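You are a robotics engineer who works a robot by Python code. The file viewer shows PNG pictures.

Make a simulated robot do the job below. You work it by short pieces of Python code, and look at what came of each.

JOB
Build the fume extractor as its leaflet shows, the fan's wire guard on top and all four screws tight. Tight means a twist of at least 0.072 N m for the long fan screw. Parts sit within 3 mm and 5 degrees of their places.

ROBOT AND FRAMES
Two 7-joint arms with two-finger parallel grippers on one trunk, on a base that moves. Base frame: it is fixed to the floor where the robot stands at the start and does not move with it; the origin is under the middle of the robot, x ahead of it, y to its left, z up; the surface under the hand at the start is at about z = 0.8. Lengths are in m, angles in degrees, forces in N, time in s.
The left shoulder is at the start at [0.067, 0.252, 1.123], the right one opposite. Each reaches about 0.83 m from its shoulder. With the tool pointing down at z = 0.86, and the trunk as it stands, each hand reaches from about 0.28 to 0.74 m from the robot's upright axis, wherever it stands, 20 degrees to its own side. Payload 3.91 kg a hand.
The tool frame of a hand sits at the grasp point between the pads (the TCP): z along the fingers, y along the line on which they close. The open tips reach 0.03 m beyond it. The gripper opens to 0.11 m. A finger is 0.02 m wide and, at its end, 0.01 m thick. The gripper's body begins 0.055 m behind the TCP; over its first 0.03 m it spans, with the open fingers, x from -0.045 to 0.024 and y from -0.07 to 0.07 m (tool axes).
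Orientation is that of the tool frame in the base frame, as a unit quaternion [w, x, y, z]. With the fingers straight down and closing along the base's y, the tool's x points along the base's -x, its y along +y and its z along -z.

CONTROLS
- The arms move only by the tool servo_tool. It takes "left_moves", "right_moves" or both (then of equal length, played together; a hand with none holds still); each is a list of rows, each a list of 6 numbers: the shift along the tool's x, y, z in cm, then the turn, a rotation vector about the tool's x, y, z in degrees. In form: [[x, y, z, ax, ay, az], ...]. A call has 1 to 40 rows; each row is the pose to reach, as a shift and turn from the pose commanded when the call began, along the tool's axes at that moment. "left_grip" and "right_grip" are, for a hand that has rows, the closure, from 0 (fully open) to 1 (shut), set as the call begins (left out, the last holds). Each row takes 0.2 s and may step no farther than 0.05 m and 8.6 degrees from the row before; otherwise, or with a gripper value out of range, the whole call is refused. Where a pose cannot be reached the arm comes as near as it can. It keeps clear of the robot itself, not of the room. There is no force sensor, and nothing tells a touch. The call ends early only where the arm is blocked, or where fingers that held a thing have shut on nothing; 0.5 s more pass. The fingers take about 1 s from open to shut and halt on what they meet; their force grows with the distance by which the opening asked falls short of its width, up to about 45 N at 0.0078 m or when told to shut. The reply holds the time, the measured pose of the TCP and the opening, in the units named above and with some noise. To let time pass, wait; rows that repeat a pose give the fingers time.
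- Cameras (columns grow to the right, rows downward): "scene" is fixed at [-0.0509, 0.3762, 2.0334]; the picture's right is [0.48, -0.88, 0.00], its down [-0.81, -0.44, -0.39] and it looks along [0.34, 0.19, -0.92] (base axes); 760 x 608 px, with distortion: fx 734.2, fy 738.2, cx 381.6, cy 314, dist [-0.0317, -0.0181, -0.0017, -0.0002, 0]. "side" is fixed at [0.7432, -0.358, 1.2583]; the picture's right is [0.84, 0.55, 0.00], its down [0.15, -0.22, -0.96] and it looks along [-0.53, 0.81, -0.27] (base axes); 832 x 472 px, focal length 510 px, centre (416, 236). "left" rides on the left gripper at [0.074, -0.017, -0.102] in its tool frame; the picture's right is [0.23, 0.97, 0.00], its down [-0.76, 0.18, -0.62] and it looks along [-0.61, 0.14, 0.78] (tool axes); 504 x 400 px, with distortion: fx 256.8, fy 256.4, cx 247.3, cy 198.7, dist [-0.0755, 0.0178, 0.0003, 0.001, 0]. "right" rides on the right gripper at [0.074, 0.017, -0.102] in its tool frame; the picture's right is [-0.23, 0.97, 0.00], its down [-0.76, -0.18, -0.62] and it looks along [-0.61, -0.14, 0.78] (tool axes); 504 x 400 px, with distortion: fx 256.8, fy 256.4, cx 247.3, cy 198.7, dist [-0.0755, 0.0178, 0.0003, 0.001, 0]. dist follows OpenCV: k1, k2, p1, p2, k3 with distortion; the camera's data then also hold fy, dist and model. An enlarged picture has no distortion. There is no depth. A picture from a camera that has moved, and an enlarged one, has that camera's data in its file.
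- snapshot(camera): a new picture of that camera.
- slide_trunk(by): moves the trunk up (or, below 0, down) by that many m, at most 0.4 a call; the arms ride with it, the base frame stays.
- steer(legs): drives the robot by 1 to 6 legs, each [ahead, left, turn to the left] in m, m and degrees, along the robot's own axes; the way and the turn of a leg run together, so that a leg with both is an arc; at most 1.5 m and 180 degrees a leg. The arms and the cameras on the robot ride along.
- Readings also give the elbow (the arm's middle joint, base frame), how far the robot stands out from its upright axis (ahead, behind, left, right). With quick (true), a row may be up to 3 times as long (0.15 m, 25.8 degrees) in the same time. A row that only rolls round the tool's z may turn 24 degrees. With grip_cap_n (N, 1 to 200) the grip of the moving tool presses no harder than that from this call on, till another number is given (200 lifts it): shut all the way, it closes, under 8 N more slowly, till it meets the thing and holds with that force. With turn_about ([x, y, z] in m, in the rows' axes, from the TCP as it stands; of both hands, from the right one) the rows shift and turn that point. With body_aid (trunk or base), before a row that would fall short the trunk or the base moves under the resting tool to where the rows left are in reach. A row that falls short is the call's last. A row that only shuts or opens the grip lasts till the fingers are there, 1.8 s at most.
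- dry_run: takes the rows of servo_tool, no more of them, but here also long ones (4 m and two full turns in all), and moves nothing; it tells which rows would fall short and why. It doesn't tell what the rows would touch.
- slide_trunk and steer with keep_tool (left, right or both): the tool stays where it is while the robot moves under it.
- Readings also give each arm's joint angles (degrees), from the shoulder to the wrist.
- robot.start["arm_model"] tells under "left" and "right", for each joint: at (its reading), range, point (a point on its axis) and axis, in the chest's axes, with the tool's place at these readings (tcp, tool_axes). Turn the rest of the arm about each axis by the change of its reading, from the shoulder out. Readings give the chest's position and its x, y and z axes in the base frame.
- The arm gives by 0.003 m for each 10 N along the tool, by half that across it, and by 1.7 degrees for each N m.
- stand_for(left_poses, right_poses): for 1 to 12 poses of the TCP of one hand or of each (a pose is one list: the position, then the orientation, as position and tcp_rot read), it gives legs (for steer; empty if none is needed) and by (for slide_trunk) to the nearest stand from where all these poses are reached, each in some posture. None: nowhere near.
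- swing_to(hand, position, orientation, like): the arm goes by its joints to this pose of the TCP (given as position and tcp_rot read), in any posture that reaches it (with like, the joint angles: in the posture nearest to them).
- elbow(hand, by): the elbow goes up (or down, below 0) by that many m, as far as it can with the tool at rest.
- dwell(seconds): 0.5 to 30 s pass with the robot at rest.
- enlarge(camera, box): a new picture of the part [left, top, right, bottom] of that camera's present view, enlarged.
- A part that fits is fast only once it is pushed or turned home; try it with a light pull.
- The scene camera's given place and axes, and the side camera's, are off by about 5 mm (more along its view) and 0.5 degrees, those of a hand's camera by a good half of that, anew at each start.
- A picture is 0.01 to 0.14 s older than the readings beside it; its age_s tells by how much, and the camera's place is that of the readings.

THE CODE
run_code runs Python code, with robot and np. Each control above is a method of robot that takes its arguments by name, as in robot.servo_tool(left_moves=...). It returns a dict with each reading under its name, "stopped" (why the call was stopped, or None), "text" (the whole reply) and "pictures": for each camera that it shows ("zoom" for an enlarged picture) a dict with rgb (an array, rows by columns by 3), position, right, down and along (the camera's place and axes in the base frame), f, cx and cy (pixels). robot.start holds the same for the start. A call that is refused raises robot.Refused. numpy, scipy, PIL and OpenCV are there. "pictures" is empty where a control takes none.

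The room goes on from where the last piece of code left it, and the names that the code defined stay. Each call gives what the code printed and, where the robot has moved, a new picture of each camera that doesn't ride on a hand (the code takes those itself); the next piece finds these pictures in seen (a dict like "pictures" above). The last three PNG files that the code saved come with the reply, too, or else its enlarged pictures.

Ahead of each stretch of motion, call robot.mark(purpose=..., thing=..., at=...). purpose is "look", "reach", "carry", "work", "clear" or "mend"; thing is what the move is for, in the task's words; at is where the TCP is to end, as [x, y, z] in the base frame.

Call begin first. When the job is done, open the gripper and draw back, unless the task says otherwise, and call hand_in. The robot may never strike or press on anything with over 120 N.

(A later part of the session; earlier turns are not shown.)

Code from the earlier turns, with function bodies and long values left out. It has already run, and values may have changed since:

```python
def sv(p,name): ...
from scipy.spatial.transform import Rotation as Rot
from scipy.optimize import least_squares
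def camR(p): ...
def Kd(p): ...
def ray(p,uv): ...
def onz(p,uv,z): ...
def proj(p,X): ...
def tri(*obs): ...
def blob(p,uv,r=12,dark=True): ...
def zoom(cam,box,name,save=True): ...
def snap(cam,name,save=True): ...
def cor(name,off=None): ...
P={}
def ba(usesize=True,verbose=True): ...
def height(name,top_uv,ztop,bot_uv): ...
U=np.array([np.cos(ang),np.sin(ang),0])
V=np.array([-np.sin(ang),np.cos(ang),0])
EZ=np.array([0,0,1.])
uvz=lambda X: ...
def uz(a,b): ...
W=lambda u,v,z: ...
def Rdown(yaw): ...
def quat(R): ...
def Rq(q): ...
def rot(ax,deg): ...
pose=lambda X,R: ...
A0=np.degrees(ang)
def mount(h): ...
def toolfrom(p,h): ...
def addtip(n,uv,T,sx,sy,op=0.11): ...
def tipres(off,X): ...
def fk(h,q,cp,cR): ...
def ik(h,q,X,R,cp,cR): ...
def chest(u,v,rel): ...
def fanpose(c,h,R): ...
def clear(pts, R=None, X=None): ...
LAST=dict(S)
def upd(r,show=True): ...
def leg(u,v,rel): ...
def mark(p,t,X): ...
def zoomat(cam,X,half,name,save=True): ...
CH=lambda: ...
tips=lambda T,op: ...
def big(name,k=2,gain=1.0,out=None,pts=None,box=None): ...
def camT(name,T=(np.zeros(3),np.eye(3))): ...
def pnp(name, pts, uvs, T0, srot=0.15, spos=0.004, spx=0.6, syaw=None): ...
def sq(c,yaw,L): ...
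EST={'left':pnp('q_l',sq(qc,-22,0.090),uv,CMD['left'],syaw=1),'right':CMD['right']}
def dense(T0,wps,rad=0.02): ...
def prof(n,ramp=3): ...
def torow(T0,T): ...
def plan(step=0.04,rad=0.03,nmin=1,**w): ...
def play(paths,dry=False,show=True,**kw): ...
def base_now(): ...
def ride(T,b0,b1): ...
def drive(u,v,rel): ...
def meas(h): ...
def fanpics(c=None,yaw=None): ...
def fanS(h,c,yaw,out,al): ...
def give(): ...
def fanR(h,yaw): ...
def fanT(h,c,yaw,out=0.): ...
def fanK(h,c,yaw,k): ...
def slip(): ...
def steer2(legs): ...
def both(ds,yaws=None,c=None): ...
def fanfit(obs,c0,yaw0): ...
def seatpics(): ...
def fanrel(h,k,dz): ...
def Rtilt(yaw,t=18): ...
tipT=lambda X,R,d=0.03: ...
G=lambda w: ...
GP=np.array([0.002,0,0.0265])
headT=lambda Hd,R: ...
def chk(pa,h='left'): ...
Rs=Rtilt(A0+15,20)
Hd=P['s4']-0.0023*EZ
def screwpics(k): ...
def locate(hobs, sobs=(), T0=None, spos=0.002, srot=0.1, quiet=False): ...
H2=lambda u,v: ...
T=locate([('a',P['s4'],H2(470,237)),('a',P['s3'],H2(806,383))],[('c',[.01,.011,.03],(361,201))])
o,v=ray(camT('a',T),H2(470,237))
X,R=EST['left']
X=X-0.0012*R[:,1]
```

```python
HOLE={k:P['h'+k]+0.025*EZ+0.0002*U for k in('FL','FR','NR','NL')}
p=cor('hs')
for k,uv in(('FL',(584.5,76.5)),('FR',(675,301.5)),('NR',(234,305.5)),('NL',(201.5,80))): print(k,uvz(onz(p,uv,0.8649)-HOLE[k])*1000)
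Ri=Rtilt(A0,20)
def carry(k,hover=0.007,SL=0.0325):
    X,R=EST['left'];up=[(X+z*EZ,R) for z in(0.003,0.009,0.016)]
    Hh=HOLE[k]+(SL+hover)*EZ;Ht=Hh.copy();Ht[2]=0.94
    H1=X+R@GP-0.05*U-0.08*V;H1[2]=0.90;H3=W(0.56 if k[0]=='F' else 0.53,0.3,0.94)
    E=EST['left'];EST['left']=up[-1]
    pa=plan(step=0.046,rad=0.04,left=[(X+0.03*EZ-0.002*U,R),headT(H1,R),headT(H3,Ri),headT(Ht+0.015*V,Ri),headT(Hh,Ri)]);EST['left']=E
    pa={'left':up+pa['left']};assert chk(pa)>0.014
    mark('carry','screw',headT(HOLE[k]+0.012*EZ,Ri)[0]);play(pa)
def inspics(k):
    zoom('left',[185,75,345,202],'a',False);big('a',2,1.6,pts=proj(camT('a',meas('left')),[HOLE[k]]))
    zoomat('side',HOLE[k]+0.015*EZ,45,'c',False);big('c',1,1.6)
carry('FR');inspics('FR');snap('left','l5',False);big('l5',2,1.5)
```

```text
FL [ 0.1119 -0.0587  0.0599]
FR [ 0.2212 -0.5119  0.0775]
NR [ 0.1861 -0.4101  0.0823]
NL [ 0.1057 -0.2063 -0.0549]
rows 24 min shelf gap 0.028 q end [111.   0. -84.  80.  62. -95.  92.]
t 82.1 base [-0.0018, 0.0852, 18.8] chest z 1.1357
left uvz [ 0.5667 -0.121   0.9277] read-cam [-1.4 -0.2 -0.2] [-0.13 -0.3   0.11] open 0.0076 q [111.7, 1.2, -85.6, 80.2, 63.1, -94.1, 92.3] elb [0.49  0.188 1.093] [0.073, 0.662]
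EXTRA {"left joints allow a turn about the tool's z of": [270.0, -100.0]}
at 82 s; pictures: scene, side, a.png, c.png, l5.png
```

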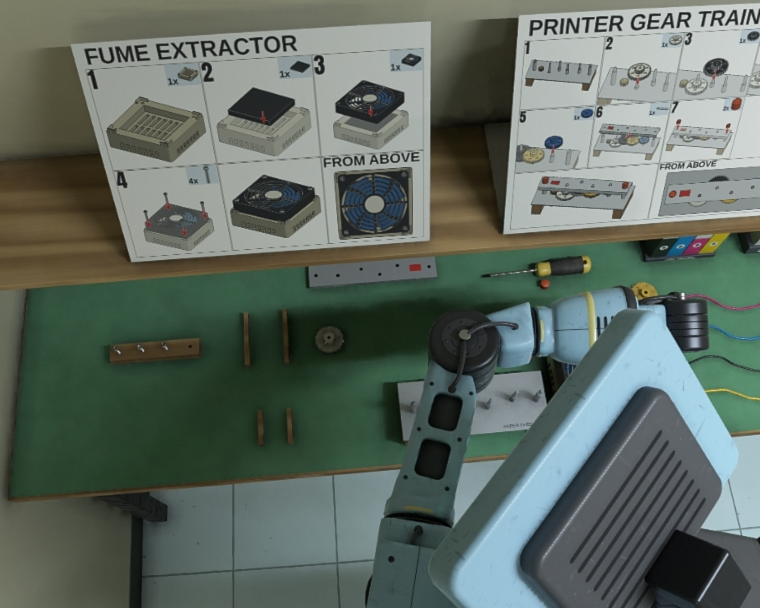

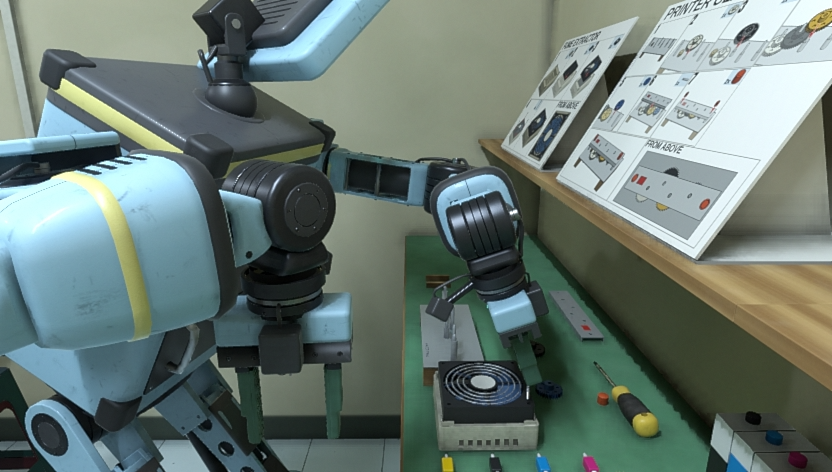

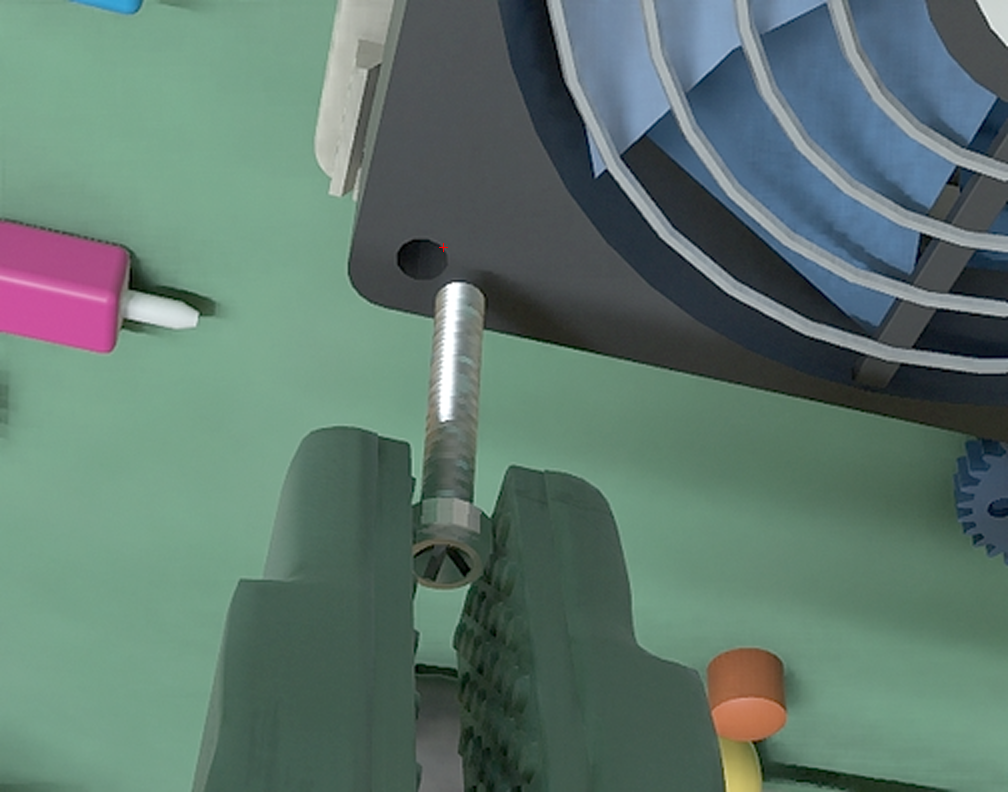

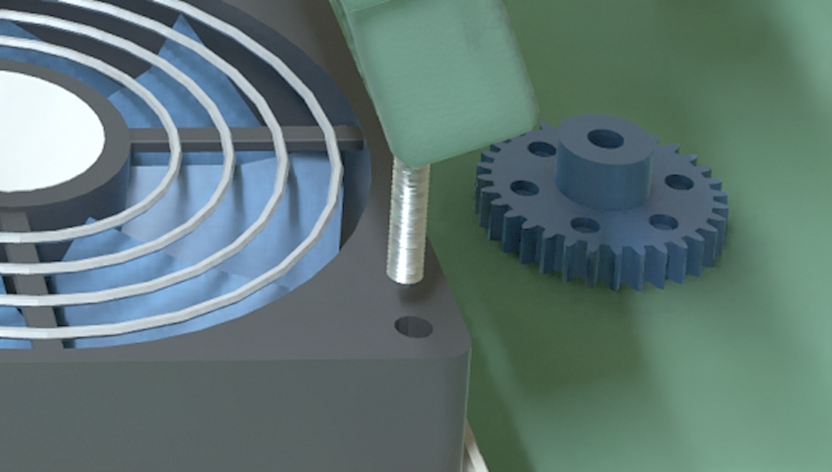

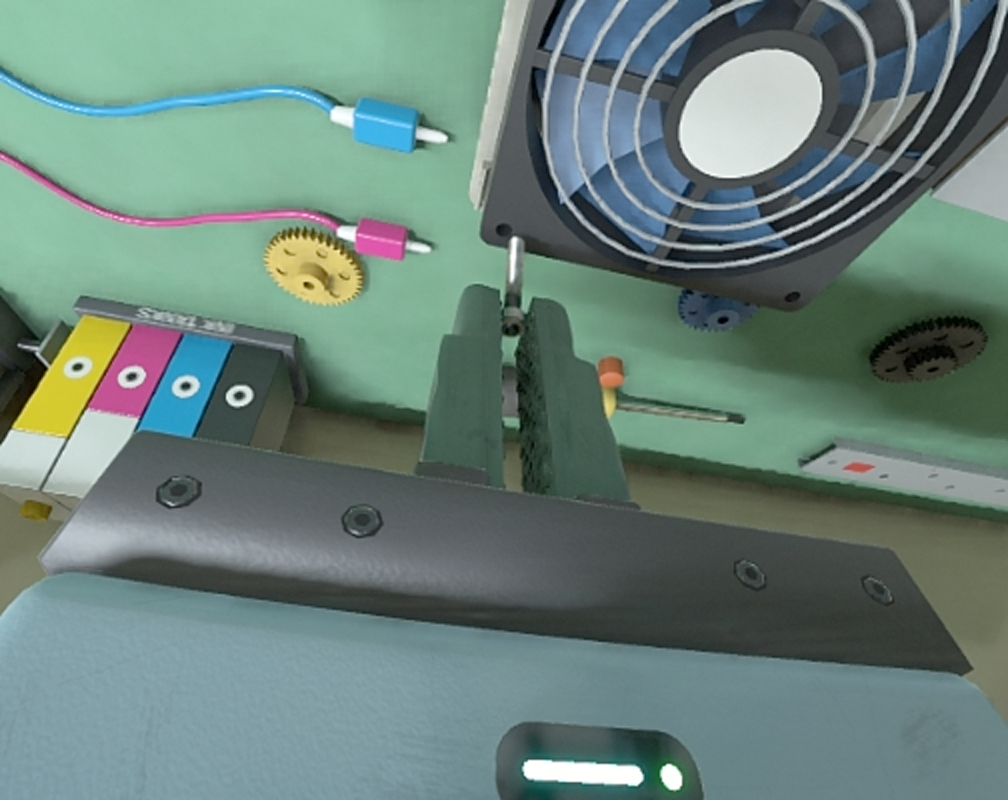

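```python
for k,uv in(('FL',(584.5,76.5)),('FR',(675,301.5)),('NR',(234,305.5)),('NL',(201.5,80))): HOLE[k]=onz(cor('hs'),uv,0.8649)
def tipoff(k,hh,ht,sh,st,hu=None,su=None):
    T=locate([('a',HOLE[k],H2(*hh))],quiet=True);ph=camT('a',T);ps=cor('c');dd=proj(ps,HOLE[k])[0]-sh
    X,e=tri((ph,H2(*ht)),(ps,np.array(st)+dd));d=X-HOLE[k];print('tip - hole (u,v,z) mm',(uvz(d)*1000).round(2),e,'dd',dd.round(1),'tip in tool',T[1].T@(X-T[0]))
    ax=None
    if hu:
        n1=np.cross(ray(ph,H2(*ht))[1],ray(ph,H2(*hu))[1]);n2=np.cross(ray(ps,st)[1],ray(ps,su)[1]);ax=np.cross(n1,n2);ax/=np.linalg.norm(ax)*np.sign(ax[2]);print('lean deg',np.degrees(uvz(ax)[:2]).round(2))
    return d,ax,T[1].T@(X-T[0])
d,ax,TIP=tipoff('FR',(422.5,259),(460.5,300),(413.5,327),(405,274),(446,564),(412,168))
```

```text
tip - hole (u,v,z) mm [-0.69  4.26  5.76] [0.0001, 0.0001] dd [-0.3 -0.3] tip in tool [ 0.0142 -0.0003  0.0546]
lean deg [0.12 1.21]
at 82 s; pictures: none, as the robot has not moved
```

```python
def nudge(ds,lean=(0,0),**kw):
    X,R=EST['left'];c=X+R@TIP;Q=Rot.from_rotvec(np.radians(lean[1])*U-np.radians(lean[0])*V).as_matrix()
    return play({'left':[(c+Q@(X-c)+W(*d)/1000,Q@R) for d in ds]},**kw)
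nudge([(0.5,-3,-2),(0.69,-4.26,-4.2)],(0,0.8));inspics('FR')
```

```text
t 82.7 base [-0.0018, 0.0852, 18.8] chest z 1.1356
left uvz [ 0.5676 -0.1267  0.9222] read-cam [-1.3 -0.3  0.2] [-0.03 -0.04 -0.  ] open 0.0076 q [111.5, -0.3, -86.1, 77.9, 62.8, -94.1, 91.6] elb [0.487 0.18  1.092] [0.073, 0.67]
EXTRA {"left joints allow a turn about the tool's z of": [260.0, -100.0]}
at 83 s; pictures: scene, side, a.png, c.png
```

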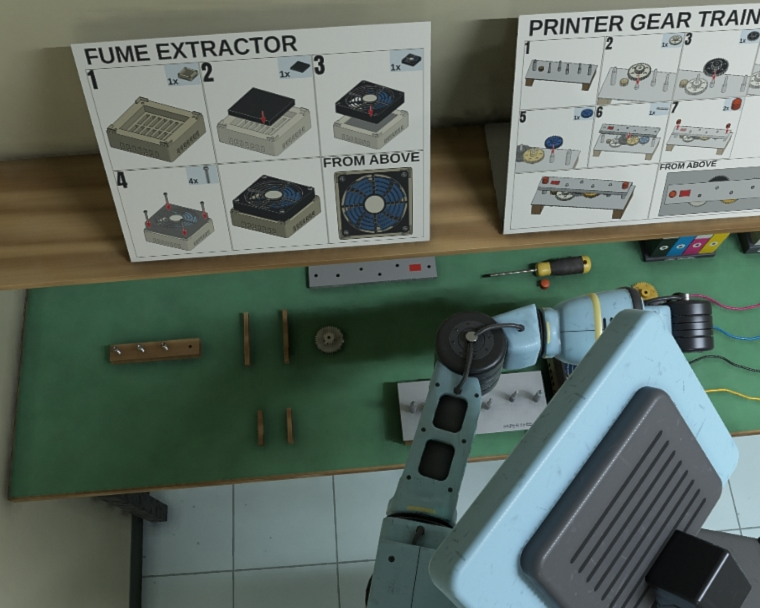

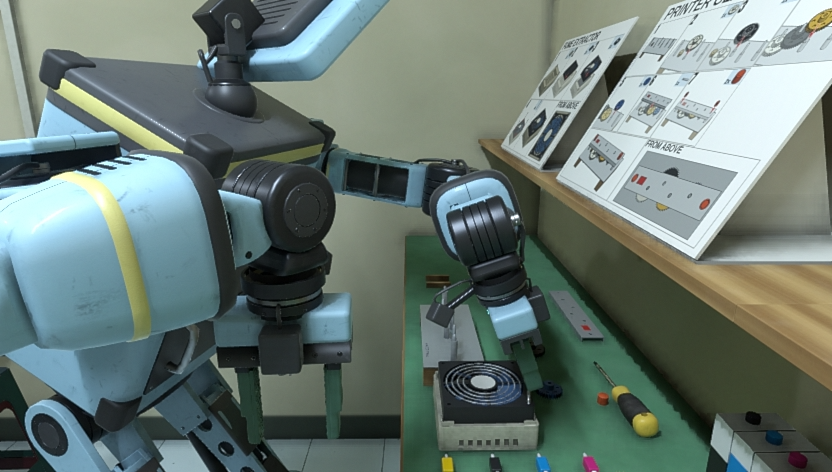

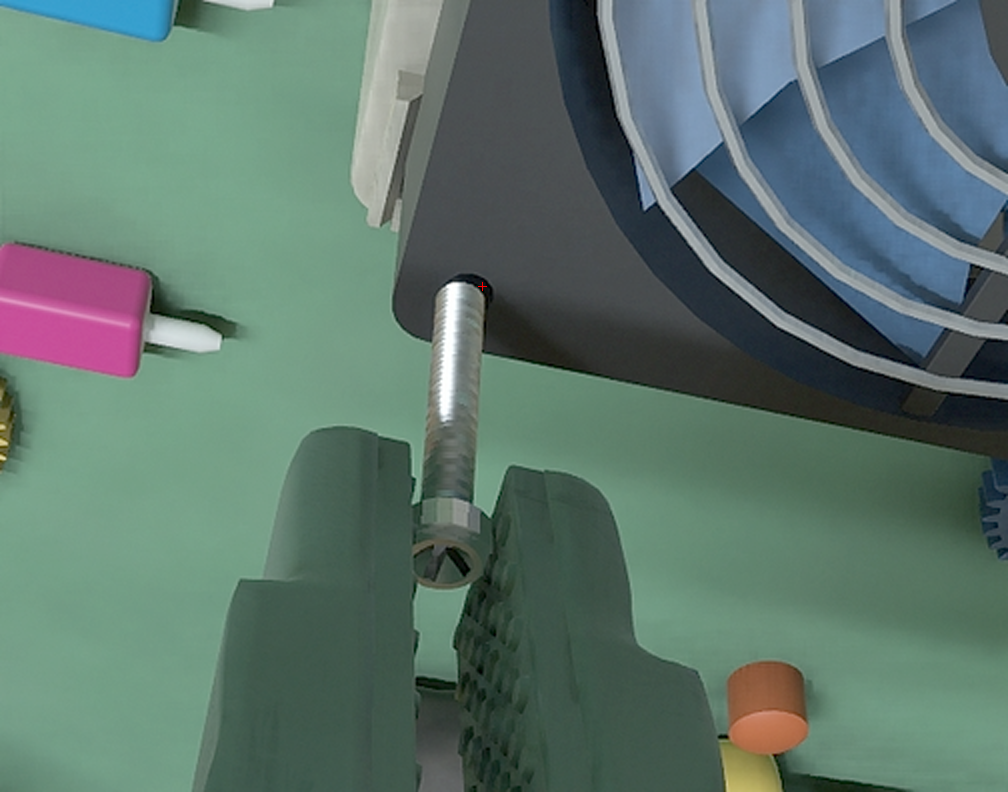

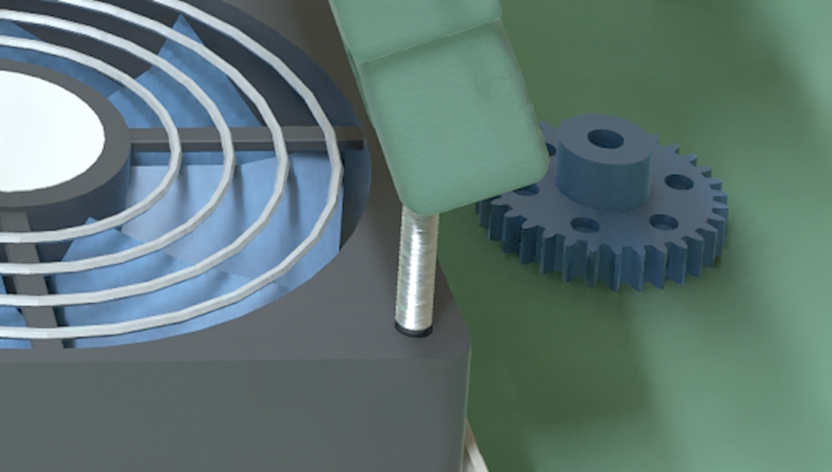

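```python
d,ax,_=tipoff('FR',(468.5,292.5),(460.5,300),(413.5,327),(414.5,321));e=uvz(d)*1000
nudge([(-e[0],-e[1],-0.3),(-e[0],-e[1],-e[2]),(-e[0],-e[1],-e[2]-2)]);inspics('FR')
```

```text
tip - hole (u,v,z) mm [-0.14 -0.82  1.52] [0.0, 0.0] dd [-0.3 -0.3] tip in tool [ 0.0147 -0.0004  0.0537]
t 83.6 base [-0.0018, 0.0852, 18.8] chest z 1.1356
left uvz [ 0.5676 -0.1248  0.9206] read-cam [-1.4 -0.5 -2.7] [0.08 0.05 0.07] open 0.0076 q [111.1, -0.1, -86.2, 78.0, 62.5, -93.8, 91.6] elb [0.487 0.181 1.089] [0.073, 0.669]
EXTRA {"left joints allow a turn about the tool's z of": [260.0, -100.0]}
at 84 s; pictures: scene, side, a.png, c.png
```

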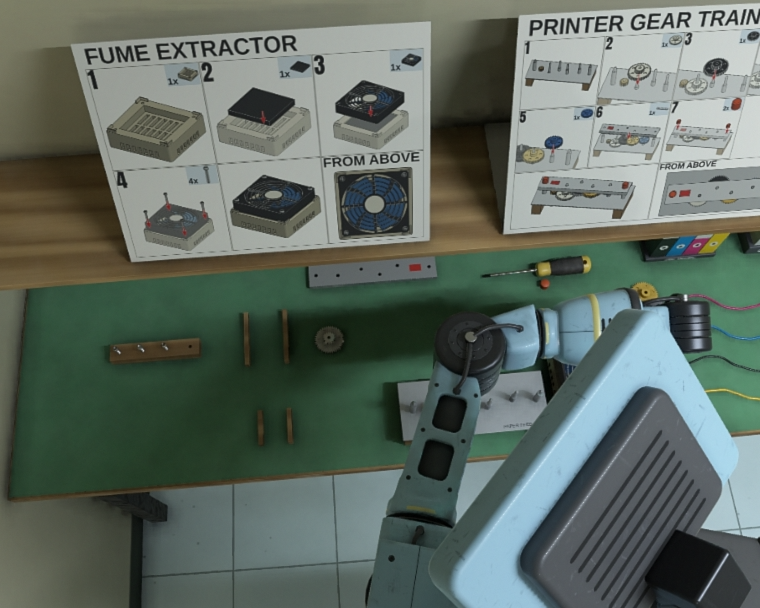

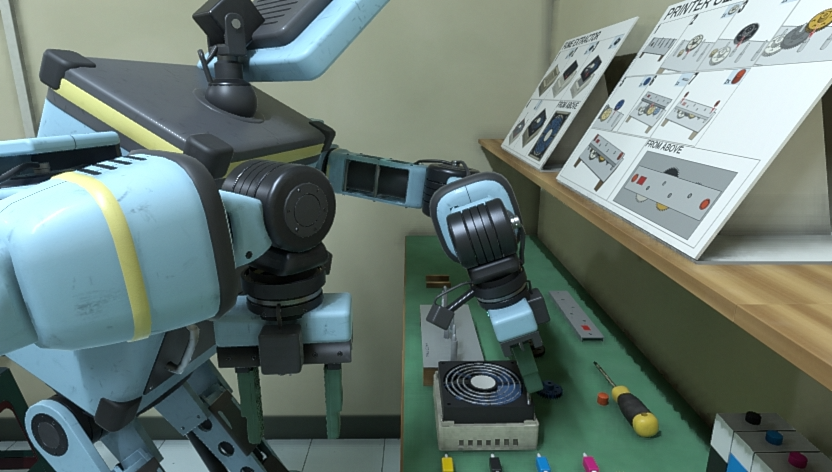

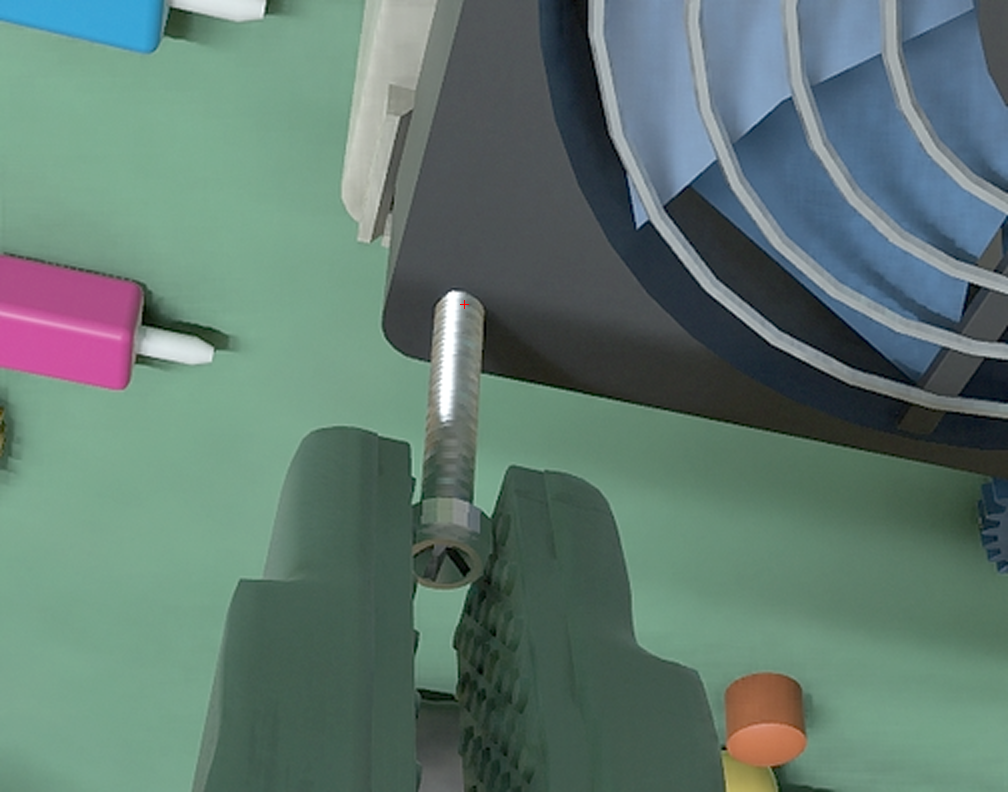

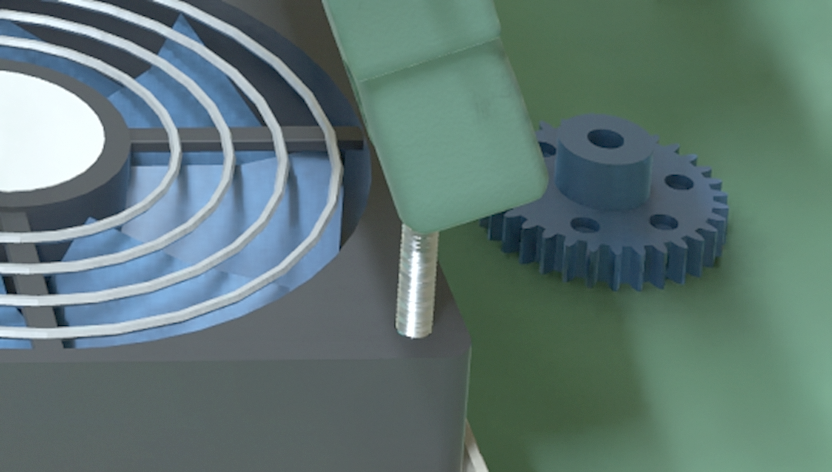

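```python
nudge([(0,0,-z) for z in(2.5,7,12,16.5,19)]);inspics('FR')
```

```text
t 84.9 base [-0.0018, 0.0852, 18.8] chest z 1.135
left uvz [ 0.5659 -0.126   0.901 ] read-cam [-1.1  1.1 -1.7] [-0.06  0.01  0.03] open 0.0076 q [109.8, -0.2, -88.2, 77.5, 61.7, -91.7, 92.3] elb [0.486 0.182 1.081] [0.076, 0.668]
EXTRA {"left joints allow a turn about the tool's z of": [270.0, -110.0]}
at 85 s; pictures: scene, side, a.png, c.png
```

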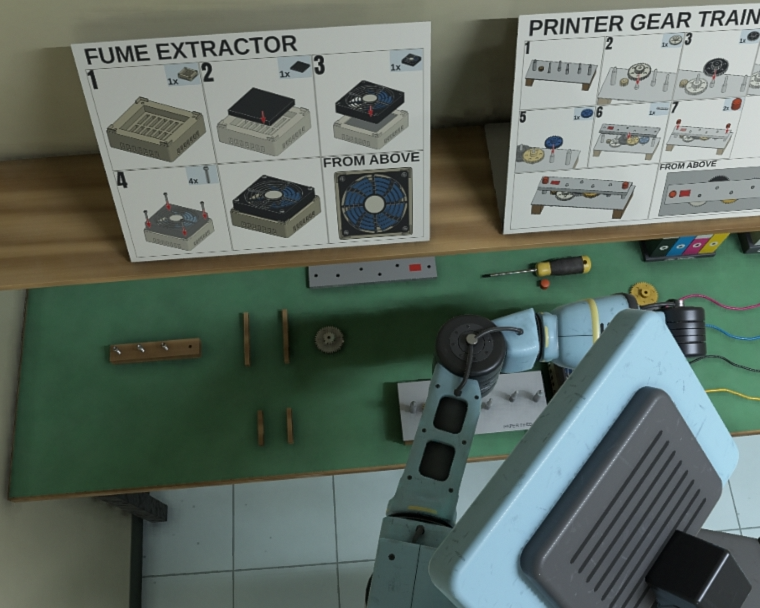

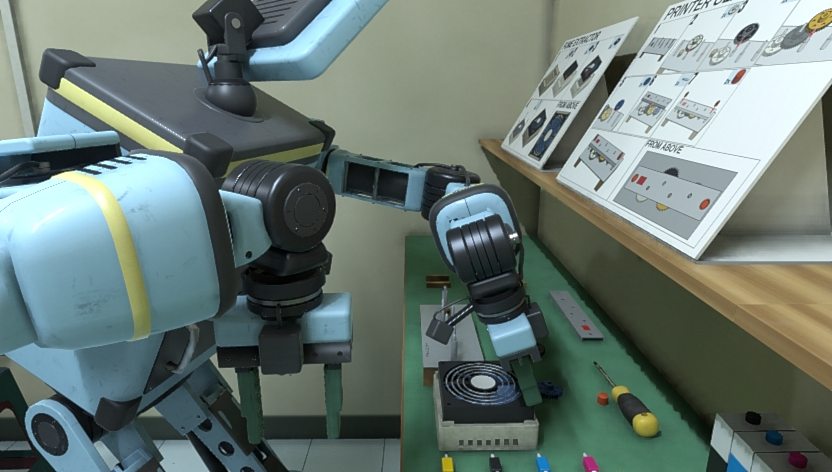

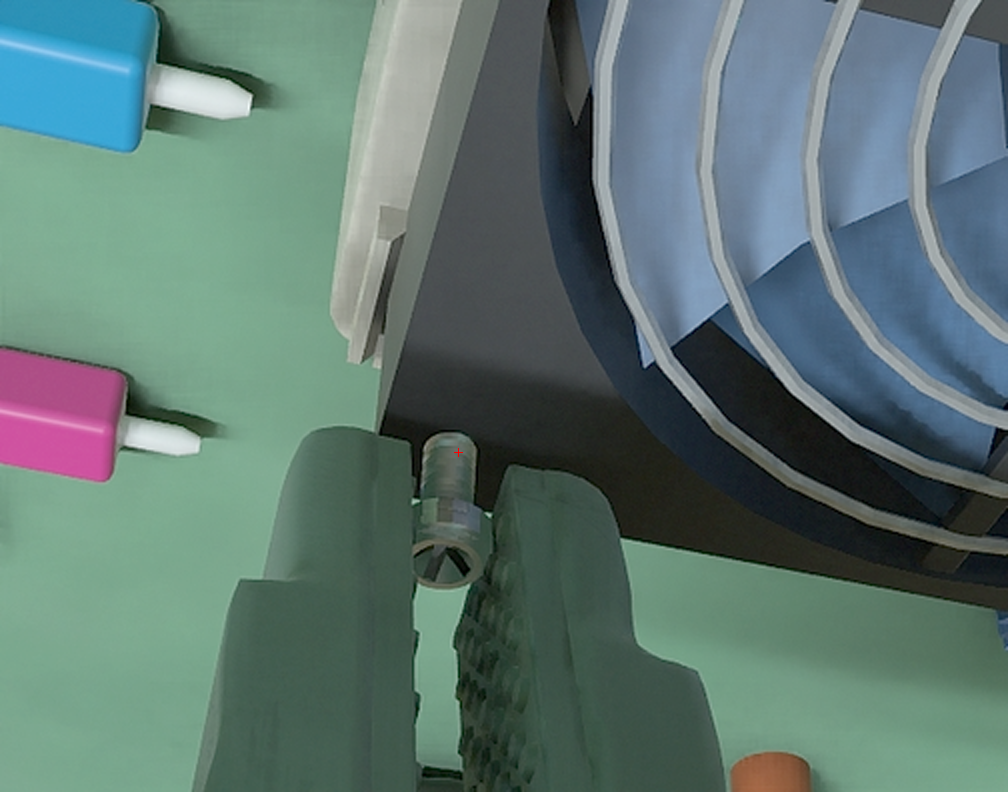

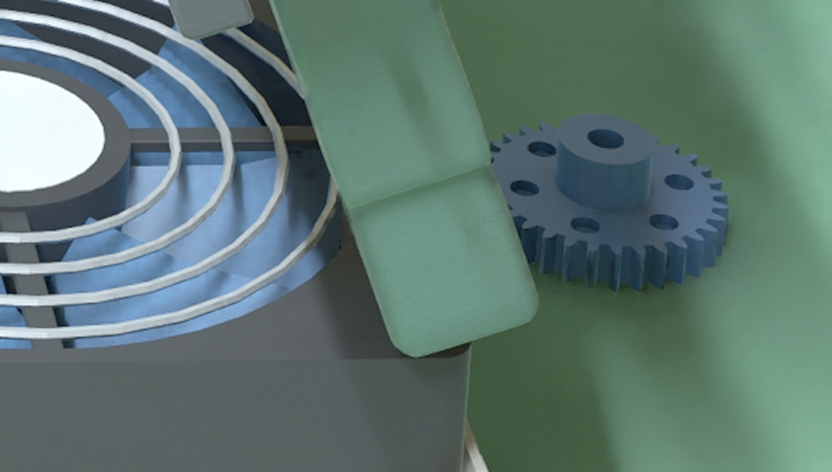

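```python
def fetch(k,yaw,bias=np.zeros(3)):
    global Rs,Hd
    X,R=EST['left'];mark('clear','screw',X+0.03*EZ)
    play({'left':[(X,R)]},left_grip=G(0.018),show=False)
    Rs=Rtilt(A0+yaw,20);Hd=P[k]-0.0023*EZ+bias;mark('reach','screw',headT(Hd,Rs)[0])
    H0=X+R@GP;H0[2]=0.915
    pa=plan(step=0.046,rad=0.05,left=[headT(H0,R),headT(W(0.55,0.3,0.92),Rtilt(A0+yaw/2,20)),headT(Hd+0.05*EZ-0.02*U-0.02*V,Rs),headT(Hd+0.012*EZ,Rs)])
    assert chk(pa)>0.014
    play(pa);screwpics(k)
nudge([(0,0,-2)],show=False)
fetch('s3',15,-0.0004*V)
zoomat('side',HOLE['FR']+0.005*EZ,35,'d',False);big('d',1,1.5,pts=proj(cor('d'),[HOLE['FR']+z*EZ for z in(0,.005,.01)]))
print(proj(camT('a',EST['left']),[P['s3'],P['s2']])*2)
```

```text
EXTRA {"left joints allow a turn about the tool's z of": [270.0, -110.0]}
EXTRA {"left joints allow a turn about the tool's z of": [270.0, -110.0]}
rows 22 min shelf gap 0.034 q end [104.  95. -90.  80.  88. -57.  18.]
t 90.9 base [-0.0018, 0.0852, 18.8] chest z 1.1337
left uvz [0.6305 0.6677 0.8758] read-cam [-1.2  1.1 -0.5] [-0.06 -0.03  0.03] open 0.0178 q [101.9, 94.2, -88.4, 78.8, 88.4, -56.5, 16.4] elb [0.267 0.618 1.124] [0.037, 0.232]
EXTRA {"left joints allow a turn about the tool's z of": [180.0, -150.0]}
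[[450.1243 277.9032]
 [798.8347 425.4799]]
at 91 s; pictures: scene, side, a.png, c.png, d.png
```

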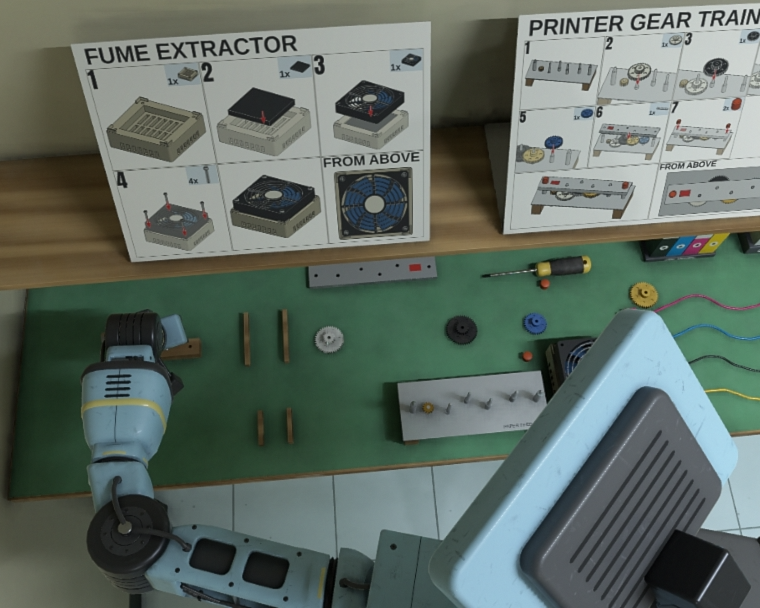

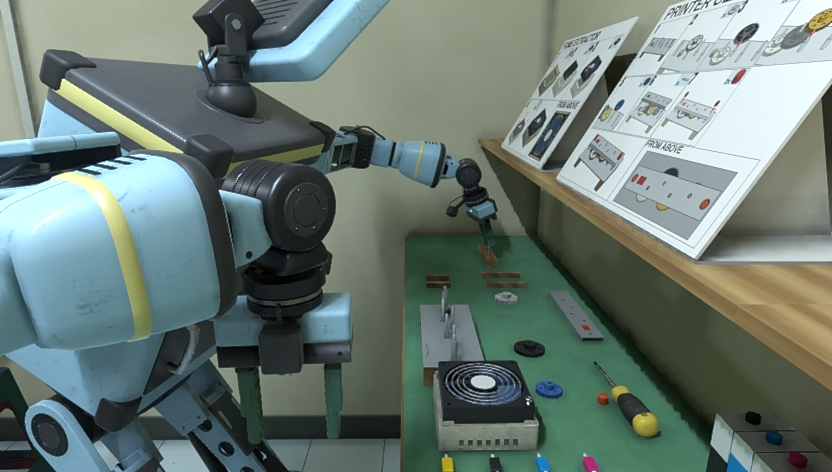

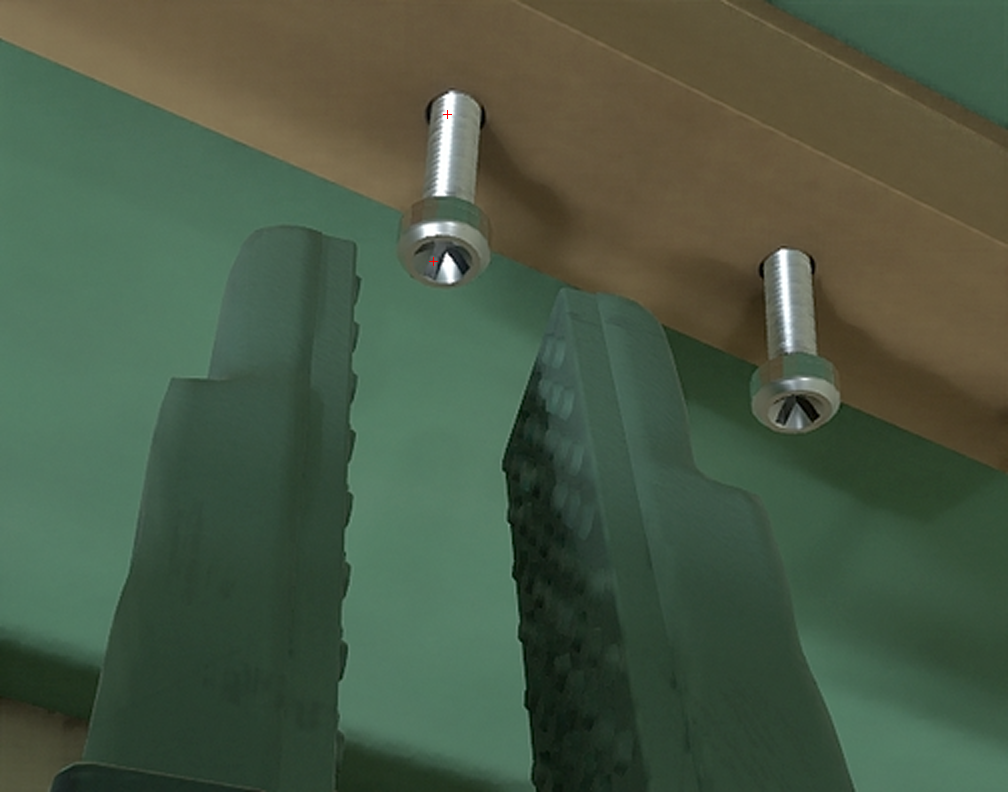

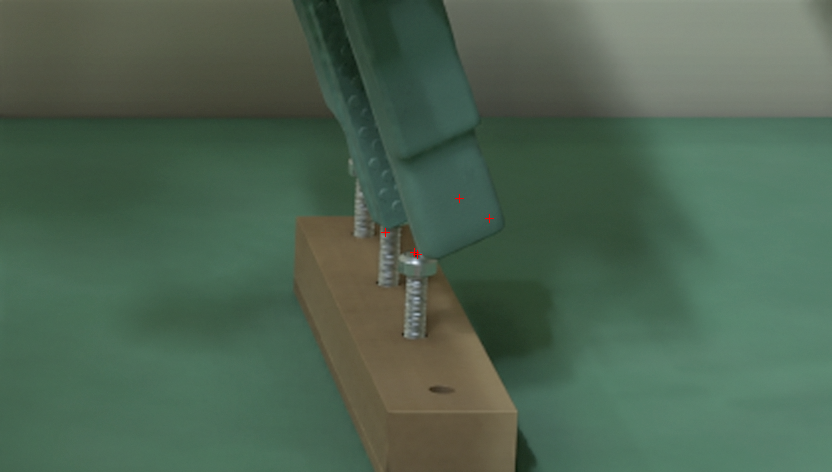

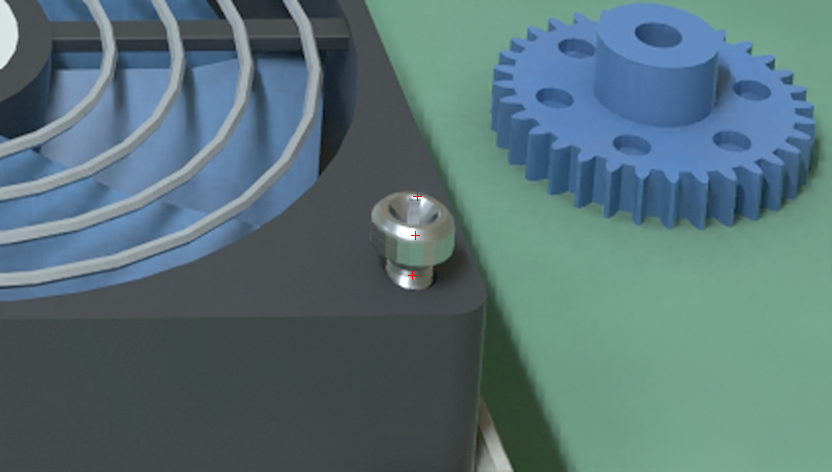

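```python
T=locate([('a',P['s3'],H2(444,260)),('a',P['s2'],H2(795,410))],[('c',[.01,.009,.03],(383,229))])
def descend(T,k):
    X,R=EST['left'];d=headT(P[k]-0.0023*EZ,T[1])[0]-T[0];print(uvz(d)*1000);dl=d*[1,1,0]
    play({'left':[(X+0.8*dl+0.2*d[2]*EZ,R),(X+dl+0.65*d[2]*EZ,R),(X+d,R)]});screwpics(k)
descend(T,'s3')
```

```text
loc shift [-0.63 -1.25  1.26] vs EST [1.06 1.57 0.49] rot vs EST [ 0.1  -0.3  -0.16] res [-0.5  0.1  0.5  0.2  0.2 -0.5]
[ -1.2017  -1.1098 -12.525 ]
t 91.7 base [-0.0018, 0.0852, 18.8] chest z 1.1337
left uvz [0.6299 0.6683 0.8638] read-cam [-1.2 -0.9 -2.8] [-0.   -0.12  0.07] open 0.0178 q [100.6, 93.9, -89.4, 78.6, 88.7, -54.4, 16.8] elb [0.269 0.617 1.122] [0.046, 0.233]
EXTRA {"left joints allow a turn about the tool's z of": [190.0, -150.0]}
at 92 s; pictures: scene, side, a.png, c.png
```

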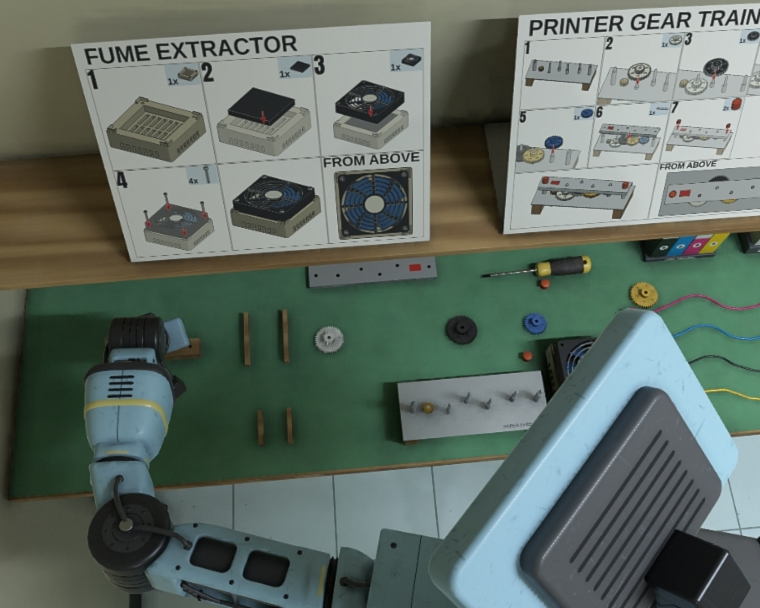

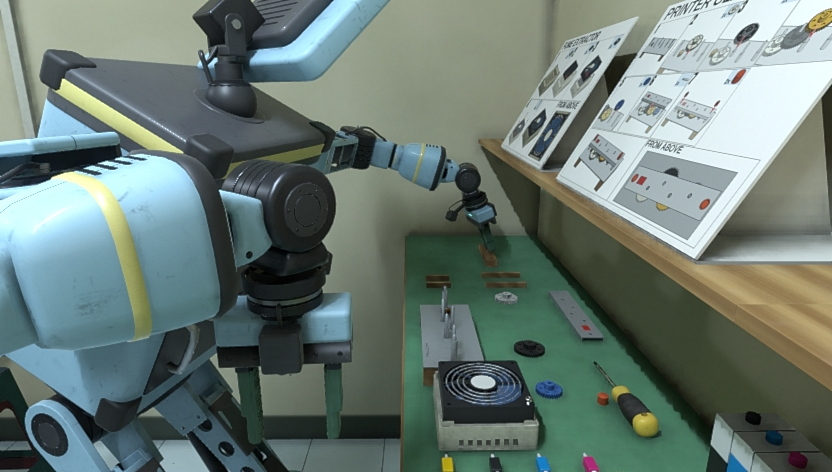

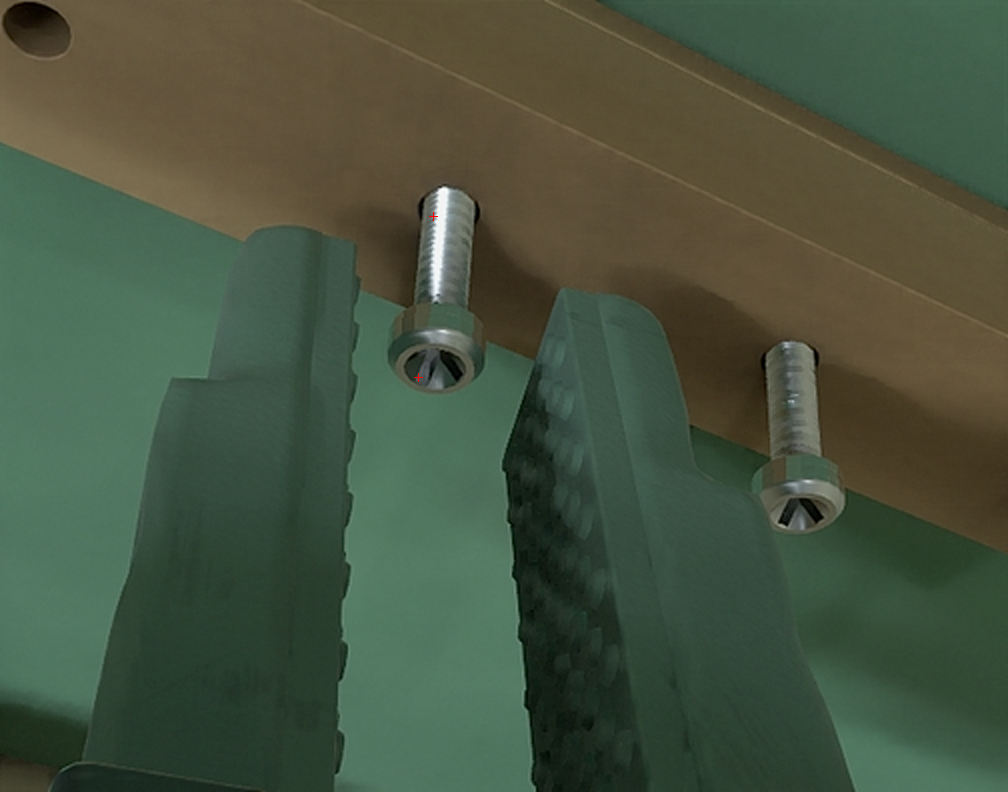

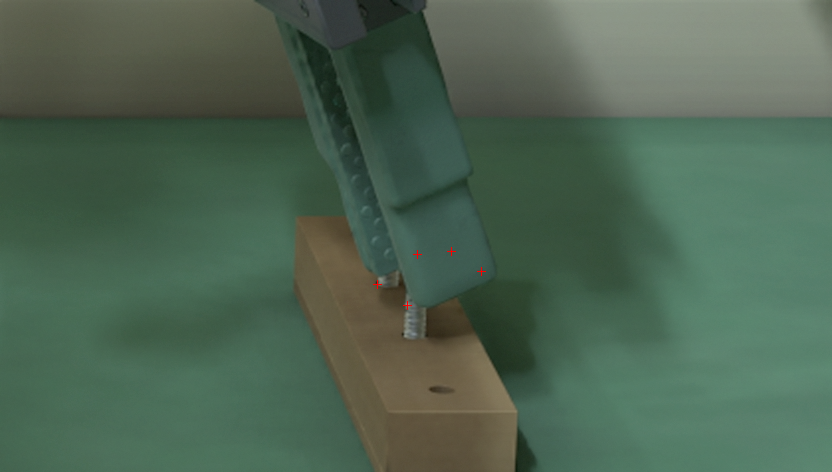

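```python
Ri=rot(U,0.6)@Rtilt(A0,20);BIAS=W(0.0008,-0.0037,0.0012)
def carry(k,hover=0.004,SL=0.0325):
    X,R=EST['left'];up=[(X+z*EZ,R) for z in(0.003,0.009,0.016)]
    Hh=HOLE[k]+(SL+hover)*EZ+BIAS;Ht=Hh.copy();Ht[2]=0.94
    H1=X+R@GP-0.05*U-0.08*V;H1[2]=0.90;H3=W(0.56 if k[0]=='F' else 0.53,0.3,0.94)
    E=EST['left'];EST['left']=up[-1]
    pa=plan(step=0.046,rad=0.04,left=[(X+0.03*EZ-0.002*U,R),headT(H1,R),headT(H3,Ri),headT(Ht+0.015*V,Ri),headT(Hh+0.004*EZ,Ri)]);EST['left']=E
    pa={'left':up+pa['left']+[headT(Hh,Ri)]};assert chk(pa)>0.014
    mark('carry','screw',headT(HOLE[k]+0.009*EZ,Ri)[0]);play(pa);inspics(k)
def grip(d=np.zeros(3)):
    X,R=EST['left'];play({'left':[(X+d,R)]},left_grip=1.0,grip_cap_n=25);assert 0.007<LAST['left_opening']<0.0095
grip(-0.0004*EZ);carry('NR')
```

```text
t 92.7 base [-0.0018, 0.0852, 18.8] chest z 1.1336
left uvz [0.6299 0.6682 0.8639] read-cam [-1.3 -1.  -2.9] [-0.04 -0.09  0.07] open 0.0078 q [100.6, 93.9, -89.4, 78.6, 88.6, -54.3, 16.8] elb [0.269 0.617 1.122] [0.046, 0.233]
EXTRA {"left joints allow a turn about the tool's z of": [190.0, -150.0]}
rows 26 min shelf gap 0.031 q end [ 111.   -3.  -87.   94.   65. -102.  109.]
t 98.2 base [-0.0018, 0.0852, 18.8] chest z 1.1322
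left uvz [ 0.4622 -0.1274  0.9256] read-cam [-1.3  0.1 -3.3] [ 0.02 -0.09  0.06] open 0.0078 q [116.4, -2.5, -92.4, 94.3, 69.9, -95.7, 111.1] elb [0.483 0.168 1.113] [0.094, 0.682]
EXTRA {"left joints allow a turn about the tool's z of": [280.0, -70.0]}
at 98 s; pictures: scene, side, a.png, c.png
```

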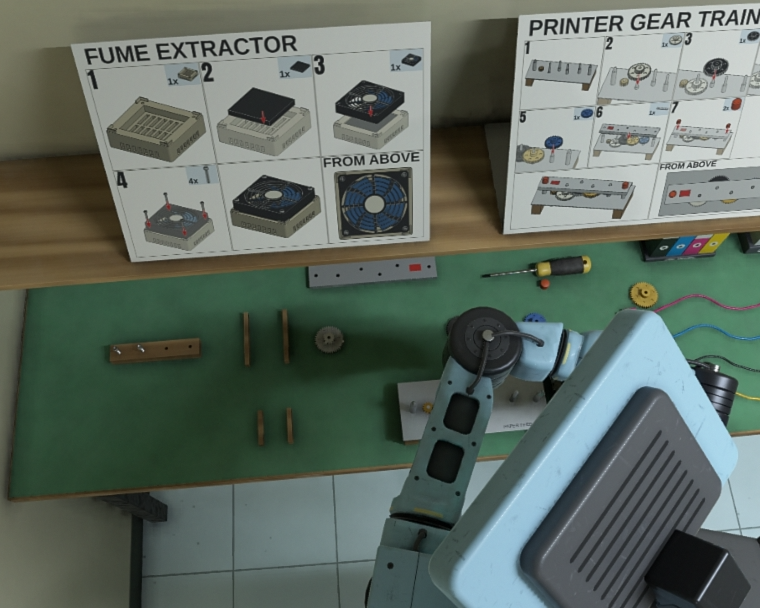

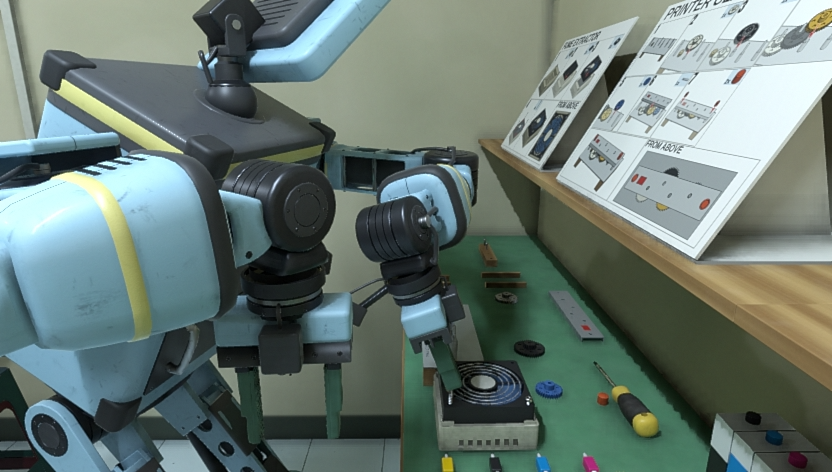

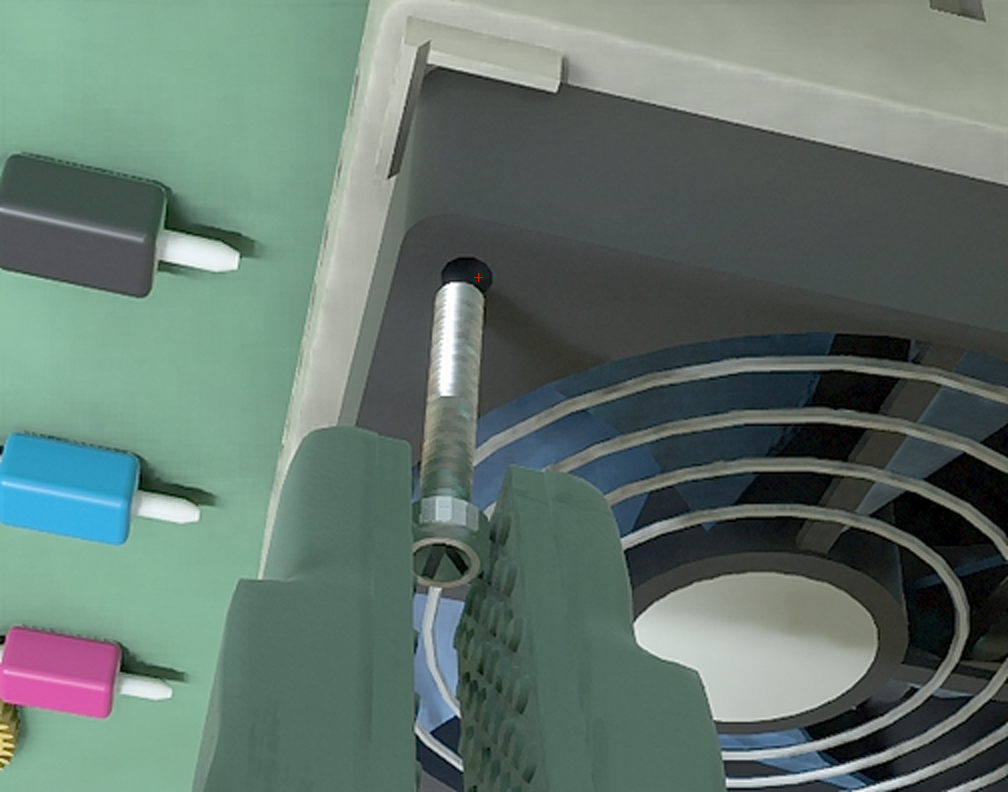

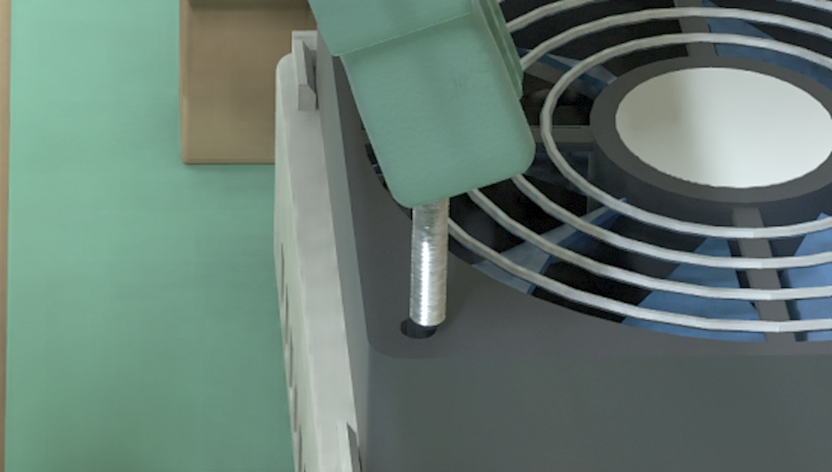

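```python
d,ax,TIP=tipoff('NR',(467,276.5),(460,300),(419,327.5),(427.5,316),(445,561),(430.5,210));e=uvz(d)*1000
nudge([(-e[0],-e[1],-e[2]+1.5),(-e[0],-e[1],-e[2]+0.7)]);inspics('NR')
```

```text
tip - hole (u,v,z) mm [ 1.21 -0.35  2.19] [0.0001, 0.0001] dd [-1.2 -0.5] tip in tool [ 0.0141 -0.0003  0.0554]
lean deg [0.28 0.48]
t 98.8 base [-0.0018, 0.0852, 18.8] chest z 1.1322
left uvz [ 0.461  -0.1261  0.923 ] read-cam [-0.  -0.6 -0.2] [0.08 0.01 0.06] open 0.0078 q [116.3, -2.4, -92.5, 94.6, 69.7, -95.7, 111.4] elb [0.483 0.168 1.112] [0.094, 0.682]
EXTRA {"left joints allow a turn about the tool's z of": [280.0, -70.0]}
at 99 s; pictures: scene, side, a.png, c.png
```

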